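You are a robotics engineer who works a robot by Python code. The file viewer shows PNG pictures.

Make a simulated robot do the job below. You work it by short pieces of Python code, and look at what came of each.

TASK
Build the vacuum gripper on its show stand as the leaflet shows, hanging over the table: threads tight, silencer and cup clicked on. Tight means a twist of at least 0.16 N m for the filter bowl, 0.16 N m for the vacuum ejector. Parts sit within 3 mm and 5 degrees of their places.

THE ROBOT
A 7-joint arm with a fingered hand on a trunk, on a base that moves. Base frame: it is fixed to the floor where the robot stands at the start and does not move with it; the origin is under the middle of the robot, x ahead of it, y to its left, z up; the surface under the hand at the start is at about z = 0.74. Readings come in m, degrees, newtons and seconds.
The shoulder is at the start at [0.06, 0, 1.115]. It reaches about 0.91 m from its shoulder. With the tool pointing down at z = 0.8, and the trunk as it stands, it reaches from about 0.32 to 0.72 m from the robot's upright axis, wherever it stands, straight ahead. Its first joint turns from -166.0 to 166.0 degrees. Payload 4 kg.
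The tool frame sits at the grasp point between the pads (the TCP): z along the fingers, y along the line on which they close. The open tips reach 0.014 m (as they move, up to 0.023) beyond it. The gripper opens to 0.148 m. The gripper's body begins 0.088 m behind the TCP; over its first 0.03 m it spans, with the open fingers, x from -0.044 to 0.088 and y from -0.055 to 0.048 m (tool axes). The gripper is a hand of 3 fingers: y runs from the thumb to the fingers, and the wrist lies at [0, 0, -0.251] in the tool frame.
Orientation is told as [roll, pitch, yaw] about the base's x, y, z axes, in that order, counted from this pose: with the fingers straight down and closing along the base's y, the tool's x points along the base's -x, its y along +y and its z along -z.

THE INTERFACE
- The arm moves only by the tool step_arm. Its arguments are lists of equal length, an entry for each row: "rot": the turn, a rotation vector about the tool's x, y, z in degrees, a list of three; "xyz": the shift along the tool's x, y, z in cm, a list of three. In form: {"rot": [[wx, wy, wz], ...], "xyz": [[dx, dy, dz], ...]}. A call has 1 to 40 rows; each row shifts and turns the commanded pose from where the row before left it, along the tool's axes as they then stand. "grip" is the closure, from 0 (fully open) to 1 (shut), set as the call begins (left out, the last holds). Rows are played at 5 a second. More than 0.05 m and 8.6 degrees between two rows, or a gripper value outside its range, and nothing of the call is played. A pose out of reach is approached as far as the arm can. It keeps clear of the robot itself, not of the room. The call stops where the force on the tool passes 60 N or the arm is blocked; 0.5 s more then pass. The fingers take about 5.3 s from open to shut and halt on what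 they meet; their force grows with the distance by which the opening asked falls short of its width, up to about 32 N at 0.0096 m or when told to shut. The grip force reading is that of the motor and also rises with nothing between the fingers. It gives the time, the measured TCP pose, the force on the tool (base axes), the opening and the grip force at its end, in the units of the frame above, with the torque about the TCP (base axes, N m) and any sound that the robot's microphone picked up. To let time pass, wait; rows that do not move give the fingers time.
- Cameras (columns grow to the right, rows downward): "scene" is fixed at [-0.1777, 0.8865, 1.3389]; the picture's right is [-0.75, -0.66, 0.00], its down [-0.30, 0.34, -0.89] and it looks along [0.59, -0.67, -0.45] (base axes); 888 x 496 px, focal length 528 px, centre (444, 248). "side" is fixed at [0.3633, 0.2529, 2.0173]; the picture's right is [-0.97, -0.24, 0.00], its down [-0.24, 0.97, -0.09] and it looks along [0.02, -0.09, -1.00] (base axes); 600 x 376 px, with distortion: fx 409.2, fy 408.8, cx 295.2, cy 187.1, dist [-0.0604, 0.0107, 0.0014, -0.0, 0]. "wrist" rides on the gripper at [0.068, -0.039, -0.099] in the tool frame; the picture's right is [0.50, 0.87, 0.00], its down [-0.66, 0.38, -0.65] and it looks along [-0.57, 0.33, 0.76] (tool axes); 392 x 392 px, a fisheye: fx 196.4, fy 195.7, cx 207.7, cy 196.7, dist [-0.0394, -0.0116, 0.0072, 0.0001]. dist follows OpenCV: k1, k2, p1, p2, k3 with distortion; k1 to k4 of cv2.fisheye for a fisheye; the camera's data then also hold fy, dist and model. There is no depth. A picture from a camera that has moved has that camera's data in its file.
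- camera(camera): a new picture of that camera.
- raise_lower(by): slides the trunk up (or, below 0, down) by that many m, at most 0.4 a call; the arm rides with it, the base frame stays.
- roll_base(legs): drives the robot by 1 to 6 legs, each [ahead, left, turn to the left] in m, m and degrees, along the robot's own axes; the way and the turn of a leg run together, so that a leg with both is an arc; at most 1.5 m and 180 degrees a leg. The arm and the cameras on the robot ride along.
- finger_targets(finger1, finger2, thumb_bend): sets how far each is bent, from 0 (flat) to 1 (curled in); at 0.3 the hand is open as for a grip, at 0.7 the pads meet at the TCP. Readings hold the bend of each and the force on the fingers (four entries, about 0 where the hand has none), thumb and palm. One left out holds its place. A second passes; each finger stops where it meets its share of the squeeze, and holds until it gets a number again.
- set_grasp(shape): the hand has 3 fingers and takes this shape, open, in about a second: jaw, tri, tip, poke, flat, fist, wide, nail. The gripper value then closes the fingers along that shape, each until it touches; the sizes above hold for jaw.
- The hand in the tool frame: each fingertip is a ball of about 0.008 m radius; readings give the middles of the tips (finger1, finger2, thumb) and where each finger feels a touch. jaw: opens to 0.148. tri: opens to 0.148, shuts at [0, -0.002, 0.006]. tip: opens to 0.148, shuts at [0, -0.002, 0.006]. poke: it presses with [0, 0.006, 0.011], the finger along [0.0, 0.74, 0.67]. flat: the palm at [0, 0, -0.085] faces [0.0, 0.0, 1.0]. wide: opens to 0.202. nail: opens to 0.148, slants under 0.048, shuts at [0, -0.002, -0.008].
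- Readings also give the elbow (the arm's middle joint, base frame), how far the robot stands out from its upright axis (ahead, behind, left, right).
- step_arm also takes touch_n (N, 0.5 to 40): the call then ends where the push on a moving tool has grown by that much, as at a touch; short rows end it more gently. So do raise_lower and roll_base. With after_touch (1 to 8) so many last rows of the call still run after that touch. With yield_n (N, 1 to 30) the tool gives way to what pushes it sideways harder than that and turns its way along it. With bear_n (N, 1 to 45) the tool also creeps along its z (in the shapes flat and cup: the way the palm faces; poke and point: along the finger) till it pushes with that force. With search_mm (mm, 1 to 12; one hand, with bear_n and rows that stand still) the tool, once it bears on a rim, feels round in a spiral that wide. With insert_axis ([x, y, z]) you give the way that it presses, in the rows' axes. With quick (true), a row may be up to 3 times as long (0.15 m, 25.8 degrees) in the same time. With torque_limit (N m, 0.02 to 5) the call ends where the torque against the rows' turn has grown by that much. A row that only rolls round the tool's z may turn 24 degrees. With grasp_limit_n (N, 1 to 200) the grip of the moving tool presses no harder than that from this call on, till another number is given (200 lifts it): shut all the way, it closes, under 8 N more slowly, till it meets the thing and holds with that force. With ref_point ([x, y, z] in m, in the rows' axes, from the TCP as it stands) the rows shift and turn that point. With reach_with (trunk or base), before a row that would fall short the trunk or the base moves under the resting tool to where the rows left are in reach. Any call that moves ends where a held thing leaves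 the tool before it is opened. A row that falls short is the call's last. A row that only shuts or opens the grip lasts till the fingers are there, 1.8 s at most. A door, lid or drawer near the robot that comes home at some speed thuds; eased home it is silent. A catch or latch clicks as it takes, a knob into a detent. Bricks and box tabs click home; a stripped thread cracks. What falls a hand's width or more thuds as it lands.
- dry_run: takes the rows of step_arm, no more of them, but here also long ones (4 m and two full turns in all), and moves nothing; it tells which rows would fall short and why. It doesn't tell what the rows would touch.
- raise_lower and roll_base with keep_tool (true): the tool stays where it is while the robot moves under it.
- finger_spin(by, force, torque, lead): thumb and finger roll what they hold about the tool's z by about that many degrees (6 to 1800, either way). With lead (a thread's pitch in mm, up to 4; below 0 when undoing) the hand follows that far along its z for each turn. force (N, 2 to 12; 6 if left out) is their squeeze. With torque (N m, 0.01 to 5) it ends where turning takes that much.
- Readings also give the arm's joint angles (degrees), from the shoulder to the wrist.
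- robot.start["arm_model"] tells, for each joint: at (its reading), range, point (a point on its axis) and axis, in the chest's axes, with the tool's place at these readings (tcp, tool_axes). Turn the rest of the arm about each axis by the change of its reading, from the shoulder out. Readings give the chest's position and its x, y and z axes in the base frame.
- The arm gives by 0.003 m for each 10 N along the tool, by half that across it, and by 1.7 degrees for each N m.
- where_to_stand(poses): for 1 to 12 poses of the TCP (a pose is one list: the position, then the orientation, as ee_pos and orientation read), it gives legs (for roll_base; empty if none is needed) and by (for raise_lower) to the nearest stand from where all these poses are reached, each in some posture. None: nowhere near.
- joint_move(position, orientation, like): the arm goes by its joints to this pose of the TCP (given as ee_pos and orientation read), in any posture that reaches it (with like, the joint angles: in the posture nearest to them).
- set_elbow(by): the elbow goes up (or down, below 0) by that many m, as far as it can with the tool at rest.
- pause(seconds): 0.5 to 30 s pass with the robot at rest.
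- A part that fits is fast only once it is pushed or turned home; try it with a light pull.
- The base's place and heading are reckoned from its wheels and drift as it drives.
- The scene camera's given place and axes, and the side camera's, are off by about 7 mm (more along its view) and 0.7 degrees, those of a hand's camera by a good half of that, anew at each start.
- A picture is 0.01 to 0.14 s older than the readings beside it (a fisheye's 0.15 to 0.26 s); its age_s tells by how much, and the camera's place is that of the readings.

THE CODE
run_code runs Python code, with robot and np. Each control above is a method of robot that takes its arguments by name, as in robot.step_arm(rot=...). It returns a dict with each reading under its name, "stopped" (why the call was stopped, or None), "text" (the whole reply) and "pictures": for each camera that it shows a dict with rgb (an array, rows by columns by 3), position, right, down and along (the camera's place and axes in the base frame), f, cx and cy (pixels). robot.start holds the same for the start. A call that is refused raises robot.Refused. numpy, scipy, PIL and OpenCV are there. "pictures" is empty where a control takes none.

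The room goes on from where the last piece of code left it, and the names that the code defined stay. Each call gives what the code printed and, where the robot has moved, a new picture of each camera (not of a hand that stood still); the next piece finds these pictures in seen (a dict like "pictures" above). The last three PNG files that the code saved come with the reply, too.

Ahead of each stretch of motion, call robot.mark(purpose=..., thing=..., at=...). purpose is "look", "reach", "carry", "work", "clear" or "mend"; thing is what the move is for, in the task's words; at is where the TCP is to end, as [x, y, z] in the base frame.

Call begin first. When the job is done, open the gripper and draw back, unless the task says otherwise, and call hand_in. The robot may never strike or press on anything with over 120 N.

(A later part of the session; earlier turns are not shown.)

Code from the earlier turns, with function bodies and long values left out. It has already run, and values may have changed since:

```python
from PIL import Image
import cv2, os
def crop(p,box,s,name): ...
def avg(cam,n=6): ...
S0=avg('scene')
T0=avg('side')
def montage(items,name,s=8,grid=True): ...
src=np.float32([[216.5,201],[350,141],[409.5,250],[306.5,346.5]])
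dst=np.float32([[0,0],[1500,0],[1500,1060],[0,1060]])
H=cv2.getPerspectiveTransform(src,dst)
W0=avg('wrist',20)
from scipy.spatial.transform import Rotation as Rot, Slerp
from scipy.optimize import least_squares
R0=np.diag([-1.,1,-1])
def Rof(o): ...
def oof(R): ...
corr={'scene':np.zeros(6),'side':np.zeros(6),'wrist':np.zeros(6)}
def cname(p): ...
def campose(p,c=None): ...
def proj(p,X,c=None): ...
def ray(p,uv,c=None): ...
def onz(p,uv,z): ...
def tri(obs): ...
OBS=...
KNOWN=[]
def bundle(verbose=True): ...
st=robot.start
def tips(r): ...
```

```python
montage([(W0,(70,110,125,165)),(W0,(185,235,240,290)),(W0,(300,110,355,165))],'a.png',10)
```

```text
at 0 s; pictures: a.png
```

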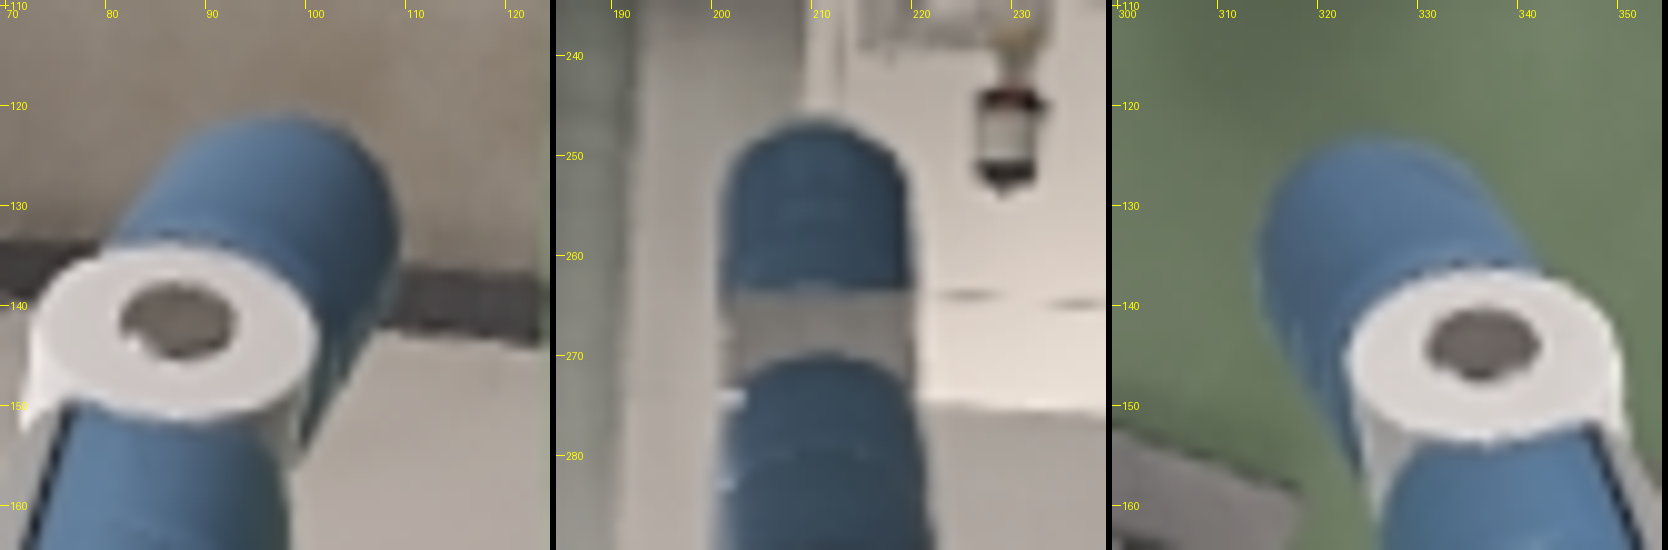

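```python
def toolpose(p):
    # tool pose implied by the wrist picture's given camera data
    Rc=np.array([p['right'],p['down'],p['along']]).T
    R=Rc@RCT.T; return np.array(p['position'])-R@PCT, R
Rs=Rof(st['orientation']); 
RCT=Rs.T@np.array([W0['right'],W0['down'],W0['along']]).T; PCT=Rs.T@(W0['position']-np.array(st['ee_pos']))
print(RCT,PCT)
tn=np.array([[0.0708,0.0409,0.006],[-0.0708,0.0409,0.006],[0,-0.0817,0.006]])
tw=np.array(st['ee_pos'])+tn@Rs.T
KNOWN[:]=[(W0,(326.2,135.2),tw[0],1.0),(W0,(210.4,255.6),tw[1],1.0),(W0,(97.3,133.2),tw[2],1.0),
(S0,(542.3,93.9),tw[0],.6),(S0,(484.4,85.3),tw[1],.7),(T0,(318.5,94.6),tw[0],.6),(T0,(254.7,79.2),tw[1],.6)]
PT=bundle()
def zat(p,uv,xy):
    t,d=ray(p,uv); s=np.dot(np.array(xy[:2])-t[:2],d[:2])/np.dot(d[:2],d[:2]); return t[2]+s*d[2]
def circ(c,z,r,n=60):
    a=np.linspace(0,2*np.pi,n); return np.c_[c[0]+r*np.cos(a),c[1]+r*np.sin(a),np.full(n,z)]
def overlay(items,name,s=10):
    from PIL import ImageDraw
    ims=[]
    for p,box,curves in items:
        box=tuple(int(b) for b in box)
        im=Image.fromarray(p['rgb']).crop(box); im=im.resize((int(im.width*s),int(im.height*s)),Image.BICUBIC)
        d=ImageDraw.Draw(im)
        for x in range((box[0]+9)//10*10,box[2],10):
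            X=(x-box[0]+0.5)*s; d.line([(X,0),(X,8)],fill=(255,255,0)); d.text((X+2,8),str(x),fill=(255,255,0))
        for y in range((box[1]+9)//10*10,box[3],10):
            Y=(y-box[1]+0.5)*s; d.line([(0,Y),(8,Y)],fill=(255,255,0)); d.text((10,Y-5),str(y),fill=(255,255,0))
        for cv in curves:
            uv=(proj(p,np.atleast_2d(cv))-np.array(box[:2])+0.5)*s
            for u,v in uv: d.ellipse([u-1,v-1,u+1,v+1],fill=(255,0,255))
        ims.append(im)
    W=sum(i.width for i in ims)+6*len(ims); H=max(i.height for i in ims)
    M=Image.new('RGB',(W,H)); x=0
    for i in ims: M.paste(i,(x,0)); x+=i.width+6
    M.save(name)
for n in PT:
    t,R=campose(S0); print(n,'mm/px scene',((PT[n]-t)@R[:,2])/528.3*1000,'side',((PT[n]-campose(T0)[0])@campose(T0)[1][:,2])/409*1000)
```

```text
[[ 0.5012 -0.6564 -0.5639]
 [ 0.8654  0.3796  0.3273]
 [-0.0008 -0.652   0.7582]] [ 0.0686 -0.0381 -0.0999]
scene [-4.1194 -1.4776  2.1191] [-0.094  -0.1699 -0.0408]
side [ 1.0057 -1.3079  7.6938] [ 0.1086 -0.2886 -0.0701]
wrist [-4.6091 -1.8582  4.4037] [ 0.2389 -0.0404 -0.1519]
bush [0.3825 0.247  0.9646] [1.5 1.7 1.8] [(-0.1, -0.0), (0.2, -0.1)]
stemtop [0.3715 0.4737 0.8886] [2.  2.3 2.3] [(0.1, 0.0), (-0.2, 0.1)]
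bowl [ 0.554  -0.141   0.8217] [1.5 1.4 2.5] [(0.1, -0.1), (-0.3, 0.0), (0.1, -0.2)]
cup [0.6927 0.6026 0.7794] [3.  2.9 3.2] [(-0.0, -0.0), (0.0, -0.0)]
sil [0.1518 0.4473 0.7713] [2.1 2.4 2.5] [(-0.1, 0.0), (-0.1, -0.2), (0.3, -0.2)]
ej [ 0.8462 -0.1273  0.7911] [2.7 1.9 3. ] [(0.4, 0.4), (0.0, 0.0), (-0.1, 0.6)]
filt [ 0.3739 -0.1827  0.7754] [1.3 1.5 2.6] [(-0.2, -0.0), (-0.2, 0.1), (-0.0, -0.4)]
hs2 [0.3838 0.4342 0.7441] [2.2 2.4 2.9] [(-0.1, -0.0), (0.1, -0.1)]
ss1 [0.4835 0.3566 0.7452] [2.2 2.3 2.8] [(0.2, 0.0), (-0.3, 0.2)]
ss2 [0.5271 0.2178 0.7442] [1.7 1.8 2.4] [(-0.3, -0.1), (0.4, -0.1), (-0.1, -0.0)]
[(-0.6, 0.5), (-0.0, -1.6), (-0.2, 0.4), (-0.3, -0.3), (0.4, -0.1), (-0.3, -0.1), (0.8, 0.1)]
bush mm/px scene 1.7520913215439513 side 2.5457772081908603
stemtop mm/px scene 1.5170991849445399 side 2.679359882664931
bowl mm/px scene 2.55694859490232 side 2.9923126292287137
cup mm/px scene 1.8071039638705453 side 2.938408683404058
sil mm/px scene 1.40373986828478 side 2.9555509456681848
ej mm/px scene 2.8935470745835192 side 3.0839190999377064
filt mm/px scene 2.4471412054257082 side 3.101903158409744
hs2 mm/px scene 1.7036770434826376 side 3.040727229406705
ss1 mm/px scene 1.9129193108660283 side 3.0623828368984793
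ss2 mm/px scene 2.1384794144291934 side 3.0988099687559982
at 0 s; pictures: none, as the robot has not moved
```

```python
am=st['arm_model']; Rtrue=np.array(am['tool_axes']).T
RCT=Rtrue.T@np.array([W0['right'],W0['down'],W0['along']]).T
PCT=Rtrue.T@(W0['position']-(np.array(am['tcp'])+[0,0,1.115])); print(RCT,PCT)
print('table',[onz(T0,uv,0.74)[:2] for uv in [(341,54),(367,375),(128,66),(137,375)]])
print('leaflet',[tri([(S0,a),(T0,b)]) for a,b in [((216.5,201),(144.5,299.5)),((350,141),(139.5,130)),((409.5,250),(218,145)),((306.5,346.5),(225,281))]])
print('leaflet foot',onz(S0,(226.5,323.5),0.74))
print('chest',[onz(T0,uv,0.92)[:2] for uv in [(362,170),(420,119),(420,240),(500,258)]], tri([(S0,(572,260)),(T0,(368,195))]))
CMD={'p':np.array(am['tcp'])+[0,0,1.115],'R':Rof([0,0,0])}
LOG=[]
def rows_from(poses,p=None,R=None):
    p=CMD['p'] if p is None else p; R=CMD['R'] if R is None else R
    rot=[];xyz=[]
    for q,Q in poses:
        xyz.append((R.T@(q-p)*100).tolist()); rot.append(Rot.from_matrix(R.T@Q).as_rotvec(degrees=True).tolist()); p,R=q,Q
    return rot,xyz
def plan(wps,v=0.04,w=7.5,blend=0.04,acc=0.012,p0=None,R0_=None):
    # wps: list of (pos, R or None); rounded corners, eased ends
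    P_=[CMD['p'] if p0 is None else p0]+[np.array(a,float) for a,_ in wps]
    Rk=[CMD['R'] if R0_ is None else R0_]+[b for _,b in wps]
    if Rk[-1] is None: Rk[-1]=[r for r in Rk if r is not None][-1]
    L=np.r_[0,np.cumsum([max(np.linalg.norm(b-a),1e-5) for a,b in zip(P_,P_[1:])])]
    s=np.linspace(0,L[-1],3000); X=np.array([np.interp(s,L,[q[i] for q in P_]) for i in range(3)]).T
    for i in range(1,len(P_)-1):
        bl=blend[i-1] if np.ndim(blend) else blend
        b=min(bl,(L[i]-L[i-1])*(0.5 if i>1 else .95),(L[i+1]-L[i])*(0.5 if i<len(P_)-2 else .95))
        a0=P_[i]+(P_[i-1]-P_[i])/(L[i]-L[i-1])*b; a2=P_[i]+(P_[i+1]-P_[i])/(L[i+1]-L[i])*b
        m=np.abs(s-L[i])<b; u=((s[m]-L[i]+b)/(2*b))[:,None]; X[m]=(1-u)**2*a0+2*u*(1-u)*P_[i]+u**2*a2
    ks=[i for i,r in enumerate(Rk) if r is not None]
    RR=Slerp(L[ks],Rot.from_matrix([Rk[i] for i in ks]))(np.clip(s,0,L[-1]))
    da=np.degrees((RR[:-1].inv()*RR[1:]).magnitude()); dp=np.linalg.norm(np.diff(X,axis=0),axis=1)
    c=np.r_[0,np.cumsum(np.maximum(dp,da*v/w)+1e-12)]; cm=(c[1:]+c[:-1])/2
    vel=np.minimum(v,np.sqrt(2*acc*np.minimum(cm,c[-1]-cm))); T=np.r_[0,np.cumsum(np.diff(c)/vel)]
    n=max(1,int(np.ceil(T[-1]))); idx=np.clip(np.searchsorted(T,np.arange(1,n+1)*T[-1]/n-1e-9),0,len(s)-1); idx[-1]=len(s)-1
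    return [(X[i],RR[int(i)].as_matrix()) for i in idx]
def show(r):
    for k in ['t','stopped','ee_pos','orientation','ft_force','ft_torque','gripper_width','finger_force','bend','finger forces','fingertips','joint angles','elbow','chest position']:
        if k in r: print(k,r[k],end='; ')
    known=set(st.keys())
    print({k:v for k,v in r.items() if k not in known})
def play(poses,hold=0,quiet=False,**kw):
    global last
    poses=list(poses)+[poses[-1] if poses else (CMD['p'],CMD['R'])]*hold
    for i in range(0,len(poses),40):
        ch=poses[i:i+40]; rot,xyz=rows_from(ch)
        r=robot.step_arm(rot=rot,xyz=xyz,**kw); last=r; LOG.append(r)
        CMD['p'],CMD['R']=ch[-1][0].copy(),ch[-1][1].copy()
        if r['stopped']: break
    if not quiet: show(r)
    return r
def dry(poses):
    if len(poses)>40: poses=poses[::-1][::2][::-1]
    rot,xyz=rows_from(poses); r=robot.dry_run(rot=rot,xyz=xyz); print(len(poses),r['text']); return r
def Y(a): return Rof([0,0,a])
pl=plan([((0.40,0.36,1.08),None),((0.3715,0.4737,1.0),Y(45)),((0.3715,0.4737,0.92),Y(45))],blend=0.06)
dry(pl)
dry([(np.array([0.3825,0.247,1.15]),Y(41))])
print(robot.where_to_stand(poses=[[0.846,-0.127,0.77,0,0,0],[0.3825,0.247,1.12,0,0,41]])['text'])
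print(robot.where_to_stand(poses=[[0.846,-0.127,0.77,0,0,0],[0.3825,0.247,1.12,0,0,41],[0.374,-0.183,0.77,0,0,0],[0.152,0.447,0.77,0,0,60],[0.3715,0.4737,0.87,0,0,45],[0.554,-0.141,0.81,0,0,0]])['text'])
```

```text
[[ 0.5009 -0.6561 -0.5645]
 [ 0.8656  0.3791  0.3274]
 [-0.0008 -0.6525  0.7577]] [ 0.0678 -0.0388 -0.1   ]
table [array([ 0.3597, -0.3222]), array([0.0464, 0.6346]), array([ 1.0247, -0.1169]), array([0.723 , 0.8113])]
leaflet [array([0.677 , 0.5147, 1.0059]), array([0.8075, 0.1146, 1.0045]), array([0.666 , 0.0667, 0.7449]), array([0.5339, 0.4678, 0.7439])]
leaflet foot [0.718  0.5256 0.74  ]
chest [array([0.2294, 0.0626]), array([ 0.1072, -0.1141]), array([0.0362, 0.2069]), array([-0.1841,  0.2013])] [0.1985 0.1241 0.9046]
20 every row is in reach
fingertips at the last pose, as now bent (base frame): [[0.292, 0.452, 0.913], [0.393, 0.553, 0.913], [0.43, 0.416, 0.913]]
1 every row is in reach
fingertips at the last pose, as now bent (base frame): [[0.302, 0.231, 1.143], [0.409, 0.325, 1.143], [0.436, 0.185, 1.143]]
legs: [[0.3, 0.0, 0.0]]
by: 0.0
legs: [[0.3, 0.075, 0.0], [0.0, 0.0, 15.0]]
by: -0.1
at 0 s; pictures: scene, wrist, side
```

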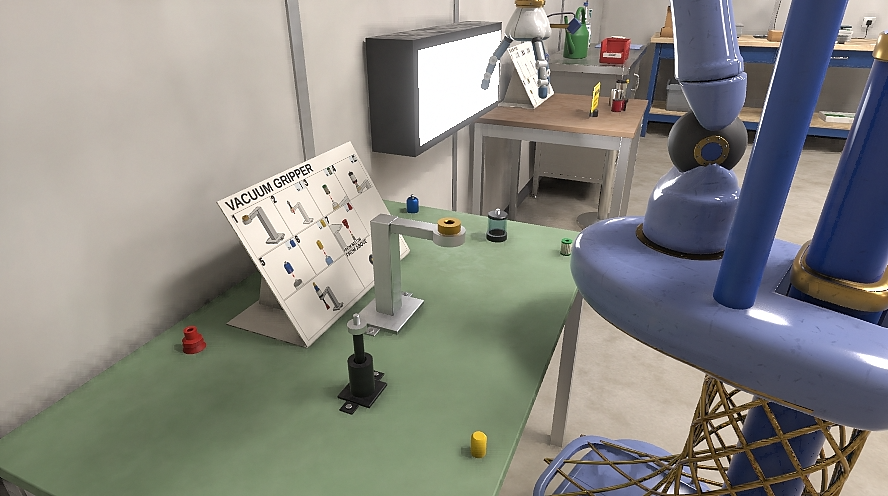

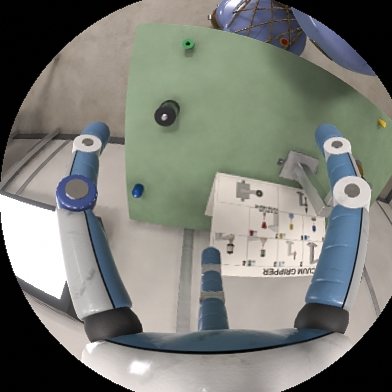

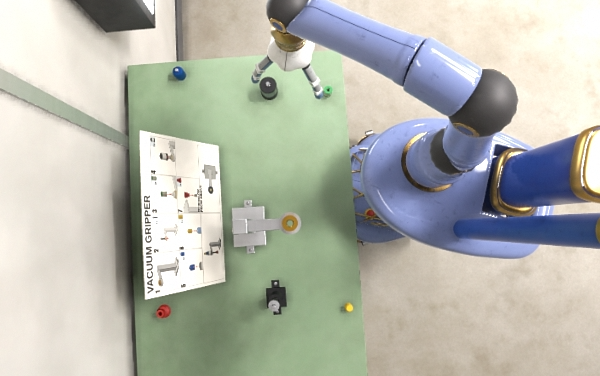

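```python
robot.mark(purpose='reach',thing='stem',at=[0.3715,0.4737,0.88])
r=play(plan([((0.40,0.25,1.07),Y(28))]),grip=0.3)
W1=avg('wrist',12); S1=avg('scene',3); T1=avg('side',3); r1=r
print(toolpose(W1)[0],oof(toolpose(W1)[1]),CMD['p'])
crop(W1,(0,0,392,392),3.5,'a.png')
```

```text
t 2.9; stopped None; ee_pos [0.401, 0.2503, 1.0686]; orientation [-0.1, 0.0, 27.9]; ft_force [0.6, 0.2, -0.4]; ft_torque [0.01, 0.01, -0.02]; gripper_width 0.101; finger_force 0.0; bend [0.42, 0.42, 0.43]; finger forces [0.0, 0.0, 0.1, 0.0, 0.1, 0.0]; fingertips [[0.0514, 0.0297, 0.0062], [-0.0513, 0.0297, 0.0059], [0.0, -0.0596, 0.006]]; joint angles [-53.5, 14.6, -20.2, 103.0, 5.4, 63.2, -86.5]; elbow [0.1389, 0.0864, 1.4319]; chest position [-0.0, -0.0002, 1.1157]; {"joints allow a turn about the tool's z of": [310.0, -90.0]}
[0.4012 0.2486 1.0681] [-0.1274 -0.2153 27.9804] [0.4  0.25 1.07]
at 3 s; pictures: scene, wrist, side, a.png
```

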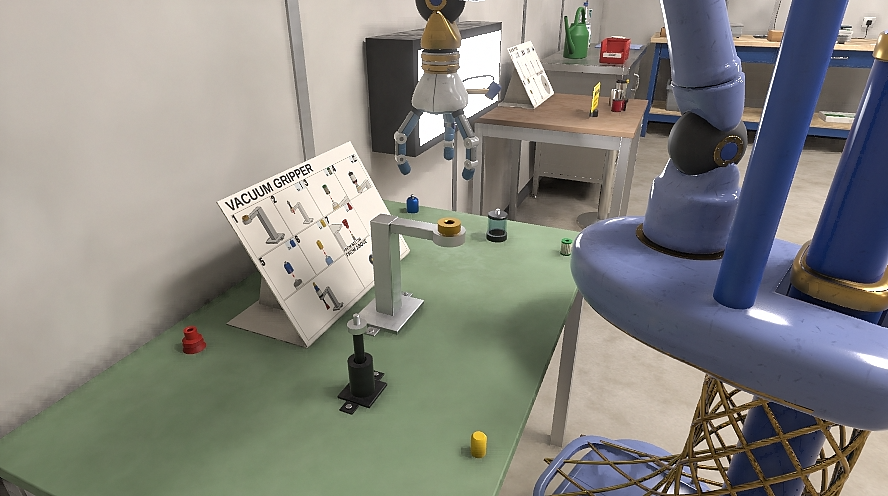

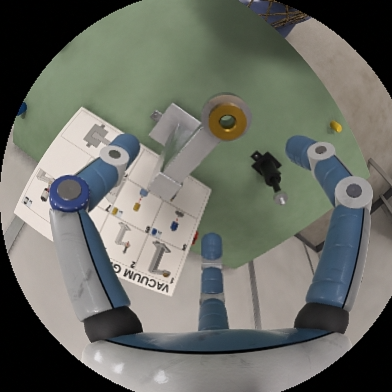

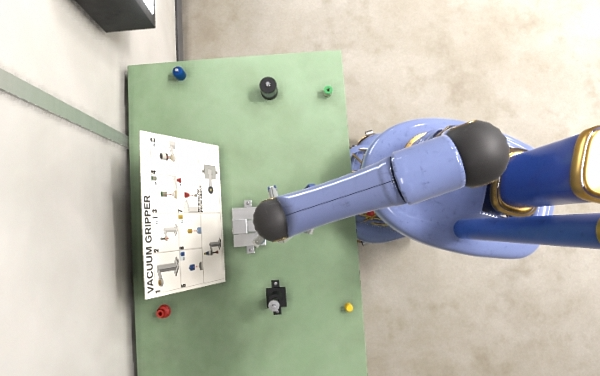

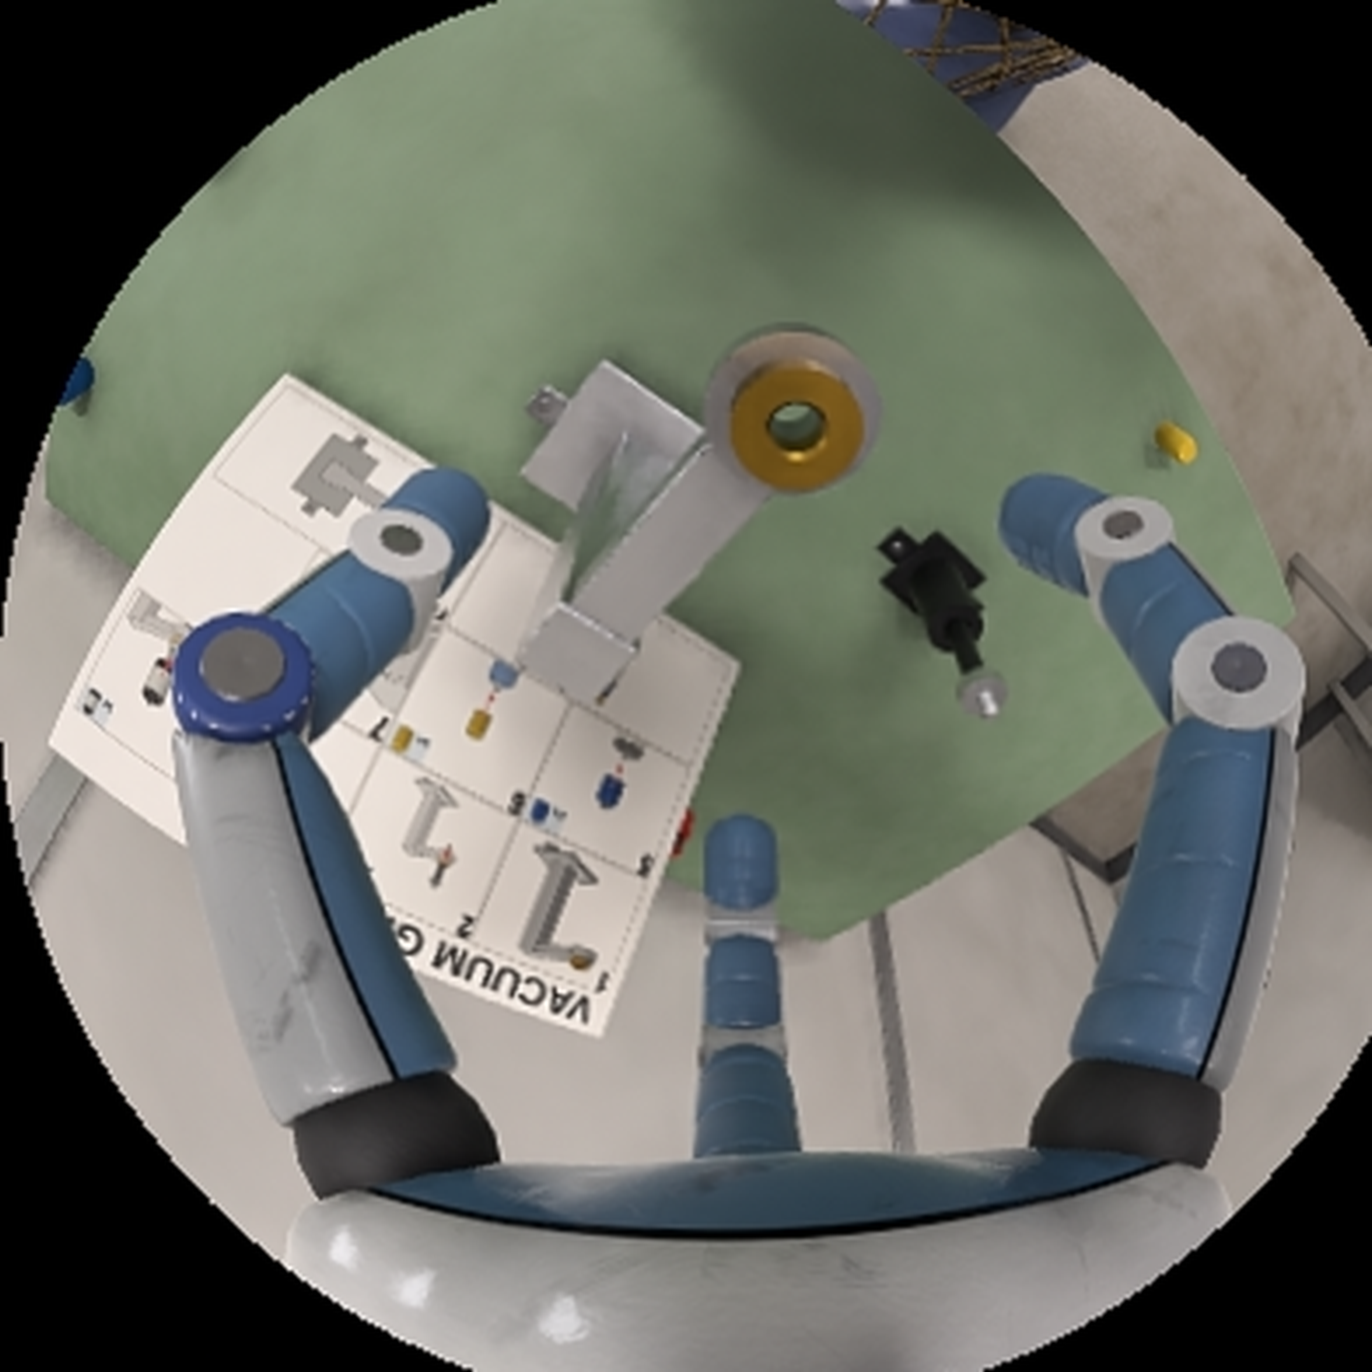

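```python
def sph(p,X,r=0.008,n=24):
    t,_=campose(p); d=(X-t)/np.linalg.norm(X-t); a=np.cross(d,[0.3,0.5,0.8]); a/=np.linalg.norm(a); b=np.cross(d,a)
    th=np.linspace(0,2*np.pi,n); return X+r*(np.outer(np.cos(th),a)+np.outer(np.sin(th),b))
b=PT['bush']; s_=PT['stemtop']
overlay([(W1,(195,85,260,150),[circ(b,b[2],0.0205)]),(W1,(240,145,300,215),[circ(s_,s_[2],0.005,16),circ(s_,s_[2]-0.016,0.015,30),PT['hs2']]),(W1,(322,112,350,140),[PT['sil']])],'a.png',11)
overlay([(S1,(385,125,490,190),[sph(S1,x) for x in tips(r1)])],'b.png',12)
print(W1['position'], seen['wrist']['position'], r1['pictures'].keys())
```

```text
[0.3591 0.1825 1.1679] [0.3591 0.1825 1.1679] dict_keys([])
at 3 s; pictures: a.png, b.png
```

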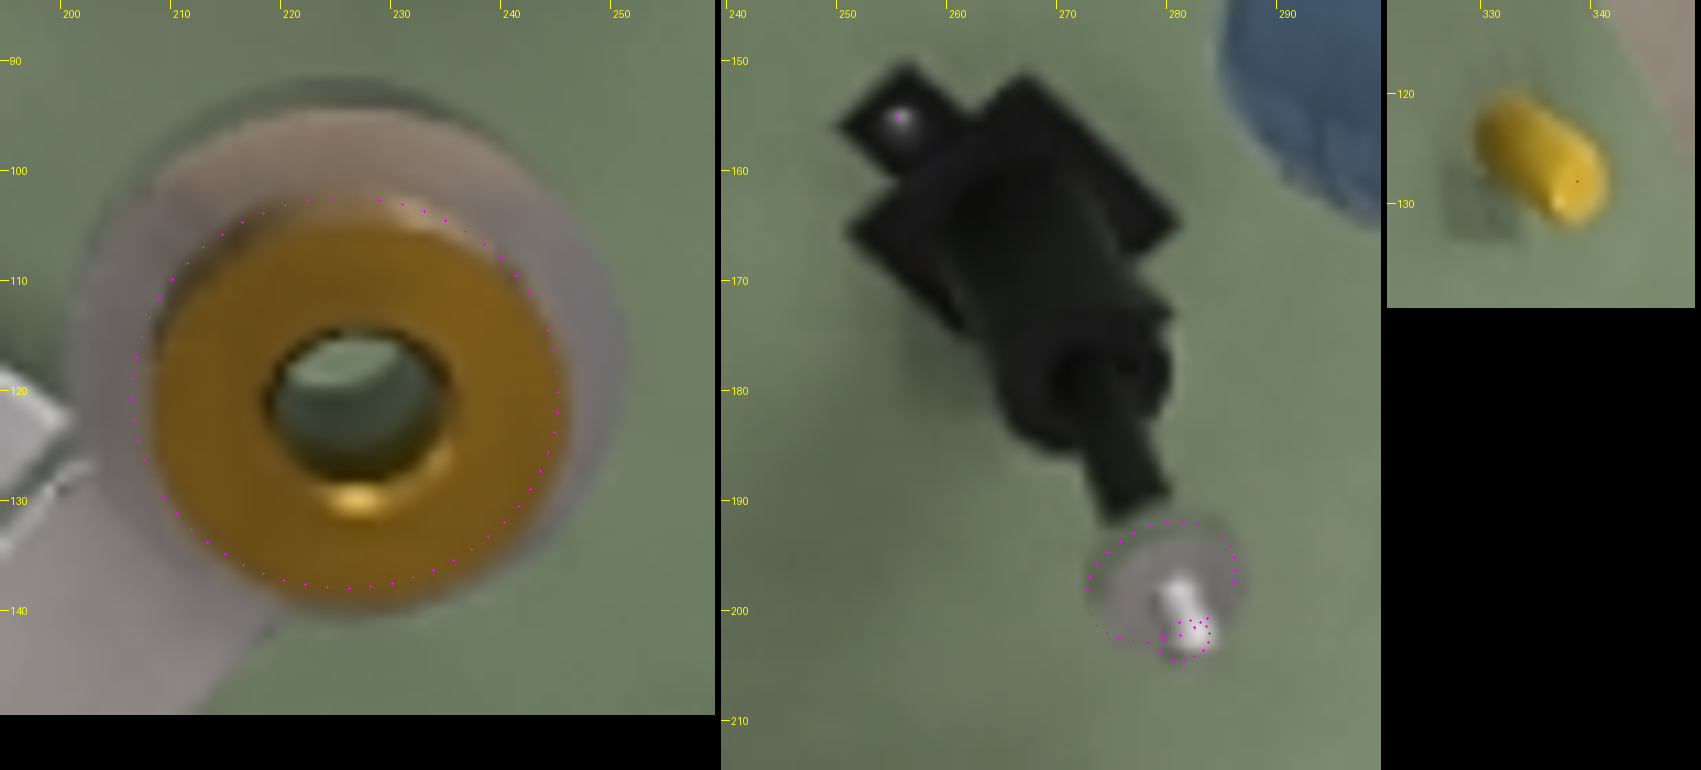

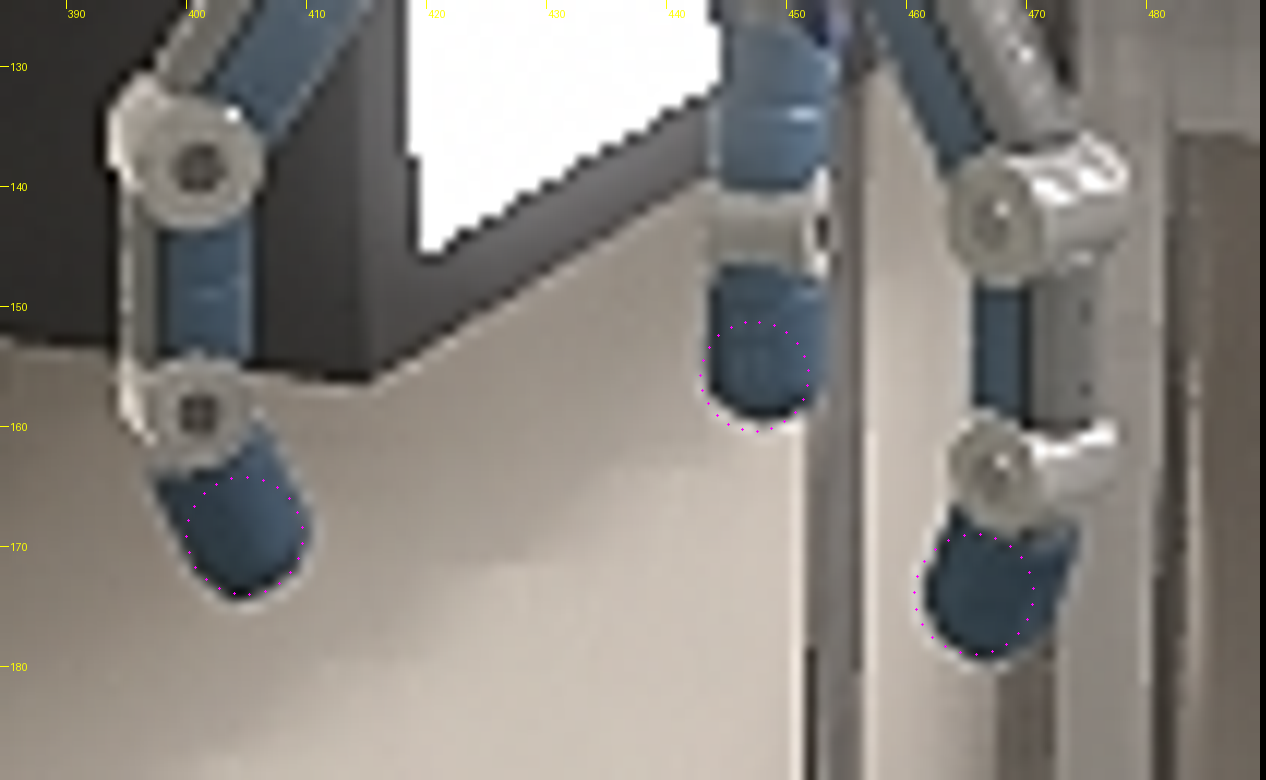

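```python
OBS['bush'].append((W1,proj(W1,b)+[1.3,2.0],1.0))
OBS['stemtop'].append((W1,proj(W1,s_)+[0.3,0.1],0.7))
OBS['sil'].append((W1,(338.8,128.2),0.6)); OBS['hs2'].append((W1,(255.8,155.8),0.6))
tp=tips(r1)
KNOWN+= [(S1,proj(S1,tp[0])+[0.7,0.4],tp[0],0.7),(S1,proj(S1,tp[1])+[0.2,0.2],tp[1],0.7),(S1,proj(S1,tp[2])+[0.7,-0.7],tp[2],0.7)]
PT=bundle()
s_=PT['stemtop']
r=play(plan([((s_[0]+0.004,s_[1]-0.03,1.02),Y(45)),((s_[0],s_[1],0.96),Y(45)),((s_[0],s_[1],0.905),Y(45))],blend=0.08),grip=0.64)
W2=avg('wrist',12); S2=avg('scene',3); r2=r
print(toolpose(W2)[0],oof(toolpose(W2)[1]),CMD['p'])
cv=[circ(s_,s_[2],0.005,16),circ(s_,s_[2]-0.016,0.015,40),circ(s_,s_[2]-0.026,0.015,40)]
overlay([(W2,(140,110,280,240),cv+[sph(W2,x) for x in tips(r)]),(S2,(320,270,395,400),cv+[sph(S2,x) for x in tips(r)])],'a.png',8)
```

```text
scene [-5.0774 -2.0326  0.2744] [-0.1469 -0.1557 -0.0129]
side [ 1.2094 -0.9829  5.689 ] [ 0.082  -0.3053 -0.053 ]
wrist [-4.7067 -1.9352  4.3213] [ 0.2171 -0.0276 -0.1057]
bush [0.3822 0.2487 0.9653] [0.9 0.9 1.2] [(-0.2, -0.1), (0.2, 0.2), (-0.2, -0.6)]
stemtop [0.3714 0.4751 0.8887] [1.2 1.4 1.4] [(0.2, 0.1), (-0.2, 0.1), (-0.1, 0.3)]
bowl [ 0.5542 -0.1408  0.8209] [1.4 1.4 2.2] [(0.1, -0.1), (-0.4, 0.0), (0.1, -0.2)]
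cup [0.6932 0.6041 0.7795] [2.4 2.1 2.6] [(-0.1, -0.0), (0.1, -0.1)]
sil [0.1517 0.4486 0.7711] [1.5 1.5 1.9] [(-0.0, 0.1), (-0.2, -0.3), (0.4, -0.2), (0.1, 0.1)]
ej [ 0.847  -0.1273  0.7901] [2.5 1.9 2.7] [(0.4, 0.4), (0.0, 0.0), (-0.1, 0.6)]
filt [ 0.3738 -0.1825  0.7746] [1.2 1.5 2.3] [(-0.2, -0.0), (-0.2, 0.0), (-0.0, -0.4)]
hs2 [0.3837 0.4359 0.7445] [1.4 1.4 2. ] [(-0.1, -0.0), (0.2, 0.0), (-0.1, -0.2)]
ss1 [0.4837 0.3579 0.745 ] [1.8 1.7 2.3] [(0.2, 0.0), (-0.3, 0.2)]
ss2 [0.5275 0.2187 0.7437] [1.5 1.5 2. ] [(-0.3, -0.0), (0.4, -0.1), (-0.1, 0.0)]
[(-0.7, 0.5), (0.1, -1.6), (-0.1, 0.6), (-0.1, -0.3), (0.6, -0.1), (-0.4, -0.3), (0.9, -0.0), (-0.3, -0.4), (0.3, -0.2), (-0.3, 0.7)]
t 5.7; stopped None; ee_pos [0.3695, 0.4754, 0.9032]; orientation [0.0, 0.1, 44.9]; ft_force [-0.5, -0.3, 0.4]; ft_torque [0.01, 0.02, 0.04]; gripper_width 0.0533; finger_force 0.1; bend [0.55, 0.55, 0.55]; finger forces [0.0, 0.0, 0.0, 0.0, 0.0, 0.1]; fingertips [[0.0299, 0.019, 0.0064], [-0.03, 0.0174, 0.0064], [-0.0007, -0.035, 0.0054]]; joint angles [-62.0, 49.6, -8.6, 75.1, 8.0, 55.9, -83.1]; elbow [0.1985, 0.2409, 1.3069]; chest position [-0.0001, -0.0002, 1.115]; {"joints allow a turn about the tool's z of": [280.0, -120.0]}
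[0.3704 0.4737 0.9041] [ 0.0501 -0.1802 44.8573] [0.3714 0.4751 0.905 ]
at 6 s; pictures: scene, wrist, side, a.png
```

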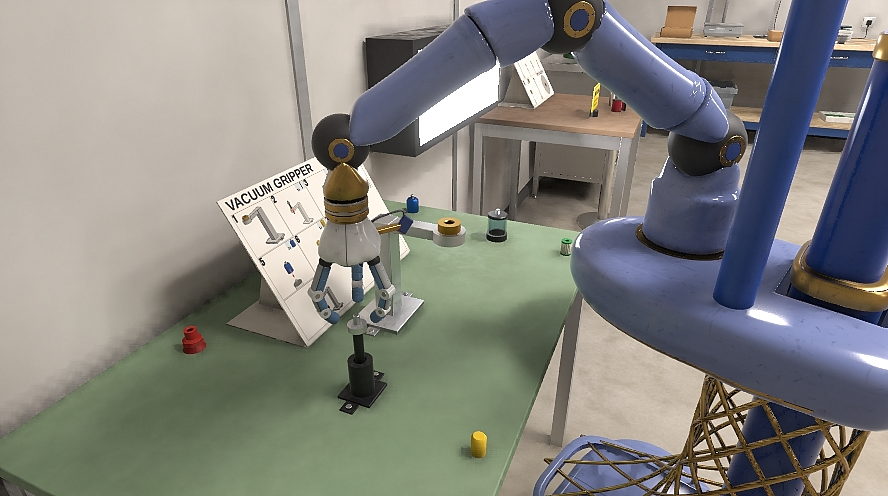

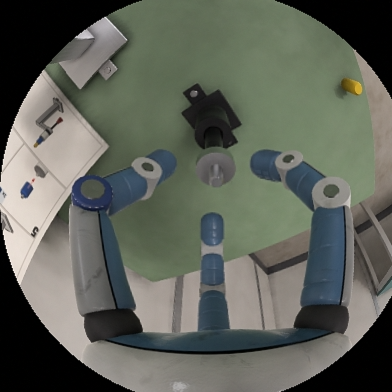

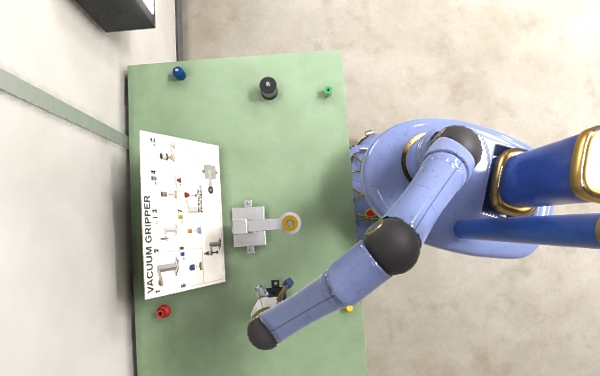

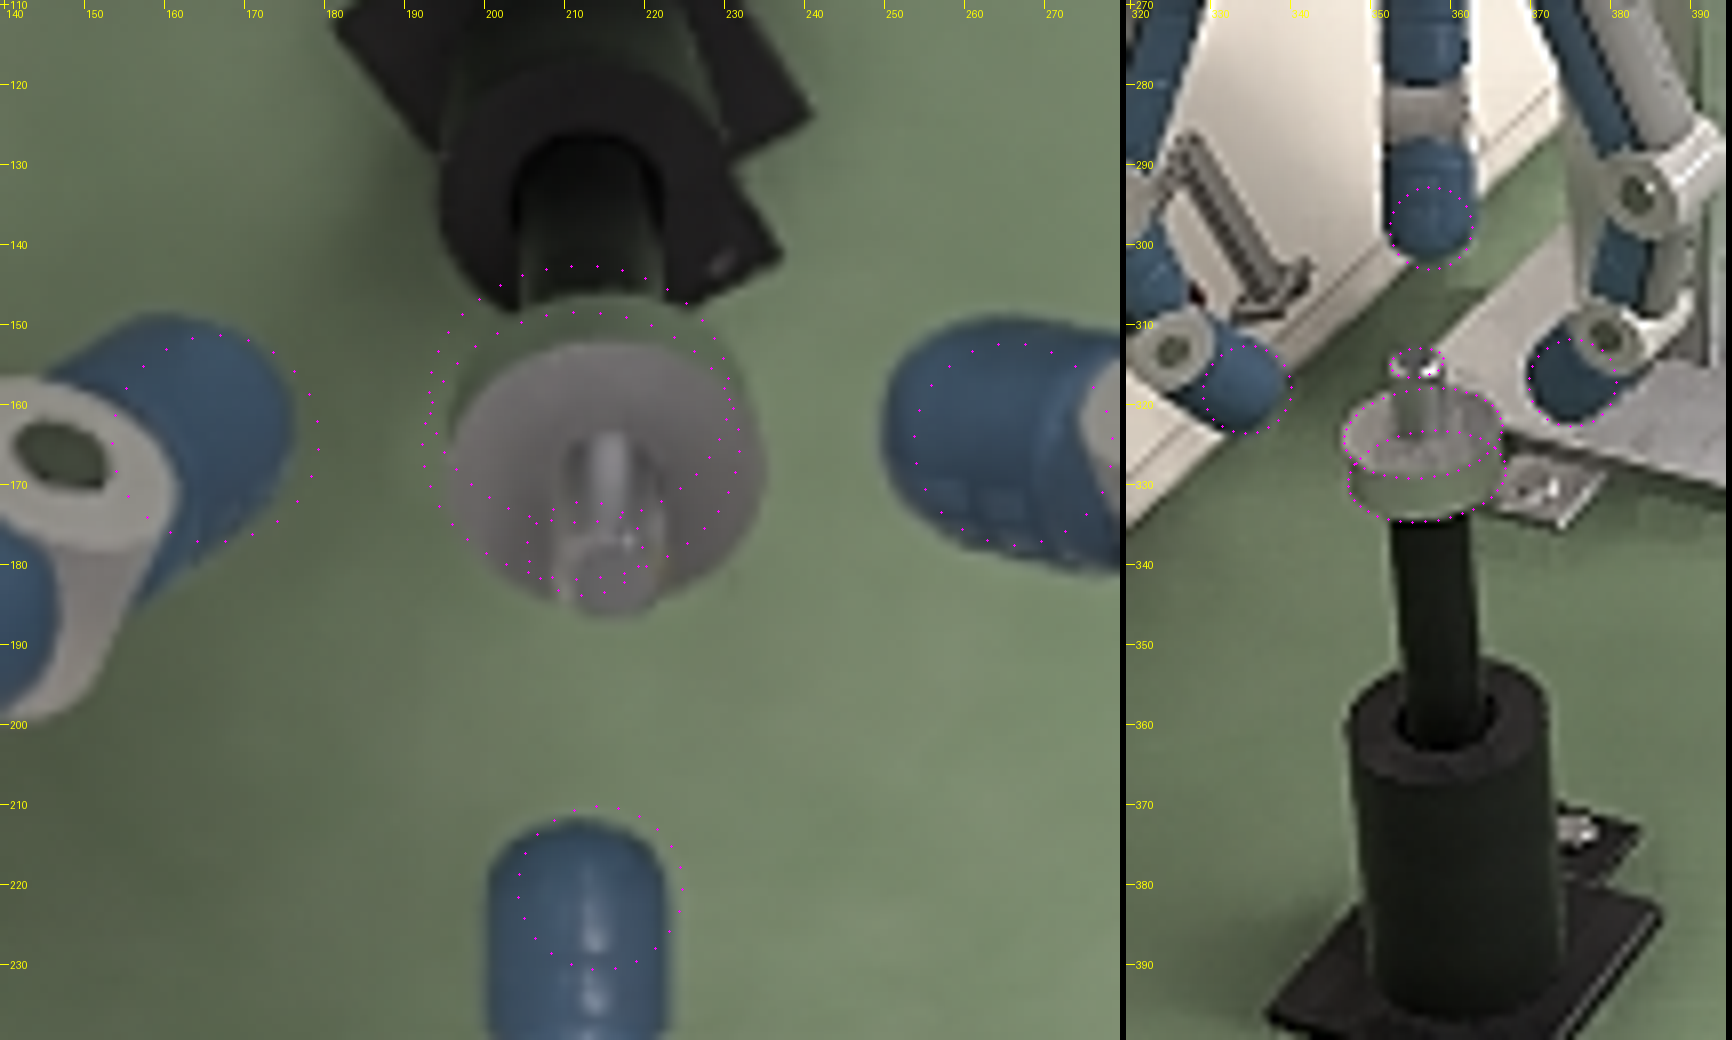

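```python
def fuse(W,r,cp=None,cR=None):
    if 'raw' not in W: W['raw']=toolpose(W)
    ps=[W['raw'][0],np.array(r['ee_pos'])]; Rs_=[W['raw'][1],Rof(r['orientation'])]
    if cp is not None: ps.append(np.array(cp)+[0,0,-0.001]); Rs_.append(cR)
    p=np.mean(ps,0); R=Rot.from_matrix(Rs_).mean().as_matrix()
    W['position']=p+R@PCT; Rc=R@RCT; W['right'],W['down'],W['along']=Rc.T; W['tp']=p; W['tR']=R
    return W
def T2B(W,X): return W['tp']+np.asarray(X)@W['tR'].T
def B2T(W,X): return (np.asarray(X)-W['tp'])@W['tR']
def ntips(rad): return np.array([[rad*.866,rad*.5,.006],[-rad*.866,rad*.5,.006],[0,-rad,.006]])
def trad(r): return np.mean(np.linalg.norm(np.array(r['fingertips'])[:,:2],axis=1))
fuse(W0,st); fuse(W1,r1,[0.4,0.25,1.07],Y(28)); fuse(W2,r2,CMD['p'],CMD['R'])
old=list(KNOWN)
t0=T2B(W0,ntips(0.0818)); t1=T2B(W1,ntips(trad(r1))); t2=T2B(W2,ntips(trad(r2)))
KNOWN[:]=[(W0,(326.2,135.2),t0[0],1.0),(W0,(210.4,255.6),t0[1],1.0),(W0,(97.3,133.2),t0[2],1.0),
(S0,(542.3,93.9),t0[0],.6),(S0,(484.4,85.3),t0[1],.7),(T0,(318.5,94.6),t0[0],.6),(T0,(254.7,79.2),t0[1],.6)]+[(S1,old[7+i][1],t1[i],0.6) for i in range(3)]+\
[(W2,(263.4,162.6),t2[0],0.8),(W2,(211.6,222.4),t2[1],0.8),(W2,(162.6,162.1),t2[2],0.8),
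 (S2,(375.0,317.0),t2[0],0.6),(S2,(334.2,318.2),t2[1],0.6),(S2,(357.2,297.4),t2[2],0.6)]
OBS['stemtop'].append((W2,(216.0,181.5),1.2))
OBS['collar']=[(S0,(356.5,323.6)),(W2,(215.7,168.9),1.0),(T0,(273.5,305.0)),(W1,(280.0,197.8),0.7)]
PT=bundle(); print(W2['tp'],B2T(W2,PT['collar']))
overlay([(W2,(180,78,210,108),[PT['hs2']]),(W2,(335,70,370,105),[PT['sil']]),(W2,(92,55,125,88),[PT['ss1']])],'a.png',12)
```

```text
scene [-3.3082 -3.8612  1.0308] [-0.2336 -0.2332 -0.0153]
side [ 1.4207 -1.2579  4.7938] [ 0.0077 -0.2546 -0.1936]
wrist [-4.462  -2.4499  4.533 ] [ 0.1721  0.18   -0.0308]
bush [0.3806 0.2497 0.9665] [0.8 0.8 1. ] [(-0.2, -0.1), (0.2, 0.3), (-0.3, -0.6)]
stemtop [0.3687 0.4762 0.8914] [0.6 0.7 0.9] [(0.1, 0.0), (-0.1, 0.3), (0.3, 0.7), (-0.4, -0.8)]
bowl [ 0.5534 -0.1393  0.8214] [1.3 1.3 2.1] [(0.1, -0.1), (-0.4, 0.0), (0.1, -0.3)]
cup [0.6898 0.6049 0.7821] [2.  1.4 2. ] [(-0.2, -0.0), (0.2, -0.2)]
sil [0.1501 0.4493 0.774 ] [1.  1.  1.3] [(0.1, 0.1), (-0.4, -0.2), (0.6, -0.2), (-0.2, 0.1)]
ej [ 0.8457 -0.1253  0.7904] [2.3 1.7 2.6] [(0.3, 0.4), (0.1, -0.0), (-0.1, 0.6)]
filt [ 0.3734 -0.1811  0.7752] [1.2 1.3 2. ] [(-0.2, -0.0), (-0.4, 0.1), (-0.0, -0.5)]
hs2 [0.3812 0.4369 0.7471] [1.1 1.  1.5] [(-0.0, -0.0), (0.2, 0.1), (-0.2, 0.0)]
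ss1 [0.4814 0.3591 0.7472] [1.6 1.3 1.9] [(0.3, 0.0), (-0.4, 0.2)]
ss2 [0.5259 0.2199 0.7451] [1.3 1.2 1.6] [(-0.3, -0.0), (0.3, -0.2), (0.0, -0.1)]
collar [0.3684 0.4767 0.8756] [0.6 0.7 0.9] [(0.0, 0.1), (-0.4, -0.3), (0.2, -0.1), (0.3, 0.7)]
[(-0.0, 0.4), (0.3, -1.5), (-0.3, 0.4), (-0.1, -0.3), (0.5, -0.2), (-0.4, -0.3), (0.8, -0.3), (-0.2, -0.3), (0.2, 0.0), (-0.3, 0.8), (-0.7, 0.5), (0.2, -0.8), (0.5, 0.4), (0.1, -0.7), (-0.4, -0.5), (0.3, 0.6)]
[0.3705 0.4747 0.9038] [0.0001 0.0028 0.0282]
at 6 s; pictures: a.png
```

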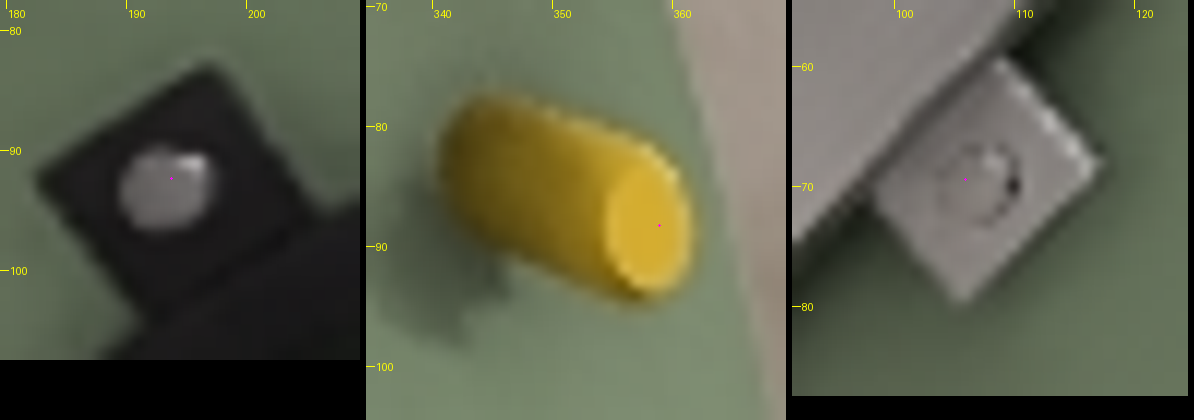

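```python
OBS['hs2'].append((W2,(193.4,93.5),0.6)); OBS['sil'].append((W2,(358.1,88.4),0.6)); OBS['ss1'].append((W2,(106.6,70.2),0.6))
PT=bundle(False); print(PT['collar'],PT['bush'])
c=PT['collar']
play(plan([((c[0]+0.0004,c[1]+0.0002,c[2]+0.0012),Y(45))],v=0.02,acc=0.008))
r=play([],hold=2,grip=1.0,grasp_limit_n=18)
W3=fuse(avg('wrist',8),r,CMD['p'],CMD['R']); S3=avg('scene',3)
overlay([(W3,(140,110,280,240),[]),(S3,(320,270,395,400),[])],'a.png',8)
```

```text
[0.3685 0.4769 0.8754] [0.3805 0.2498 0.9664]
t 6.7; stopped None; ee_pos [0.3697, 0.4766, 0.8752]; orientation [0.0, 0.2, 44.9]; ft_force [0.5, 0.5, 1.0]; ft_torque [0.01, 0.0, -0.01]; gripper_width 0.0533; finger_force 0.0; bend [0.55, 0.55, 0.55]; finger forces [0.1, 0.0, 0.1, 0.0, 0.0, 0.1]; fingertips [[0.0299, 0.019, 0.0064], [-0.03, 0.0174, 0.0064], [-0.0007, -0.035, 0.0054]]; joint angles [-61.7, 52.4, -8.0, 75.0, 7.9, 53.2, -82.9]; elbow [0.1989, 0.2506, 1.291]; chest position [-0.0, -0.0001, 1.1151]; {"joints allow a turn about the tool's z of": [280.0, -120.0]}
t 8.5; stopped None; ee_pos [0.3698, 0.4766, 0.8753]; orientation [0.0, 0.1, 44.9]; ft_force [-0.6, 0.0, 0.0]; ft_torque [0.01, 0.04, 0.0]; gripper_width 0.0243; finger_force 17.7; bend [0.64, 0.64, 0.63]; finger forces [17.3, 16.8, 0.1, 0.0, 17.3, 0.1]; fingertips [[0.0173, 0.0102, 0.0054], [-0.017, 0.0095, 0.0064], [-0.0002, -0.0199, 0.0063]]; joint angles [-61.7, 52.4, -8.0, 75.0, 8.0, 53.1, -82.9]; elbow [0.1989, 0.2506, 1.291]; chest position [-0.0, -0.0001, 1.115]; {'mean force': [-0.12, 0.09, 0.22], 'touch': [[0.013, 0.0067, 0.0055], [-0.0119, 0.0063, 0.0061], [0.0007, -0.015, 0.0062]], "joints allow a turn about the tool's z of": [280.0, -120.0]}
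at 9 s; pictures: scene, wrist, side, a.png
```

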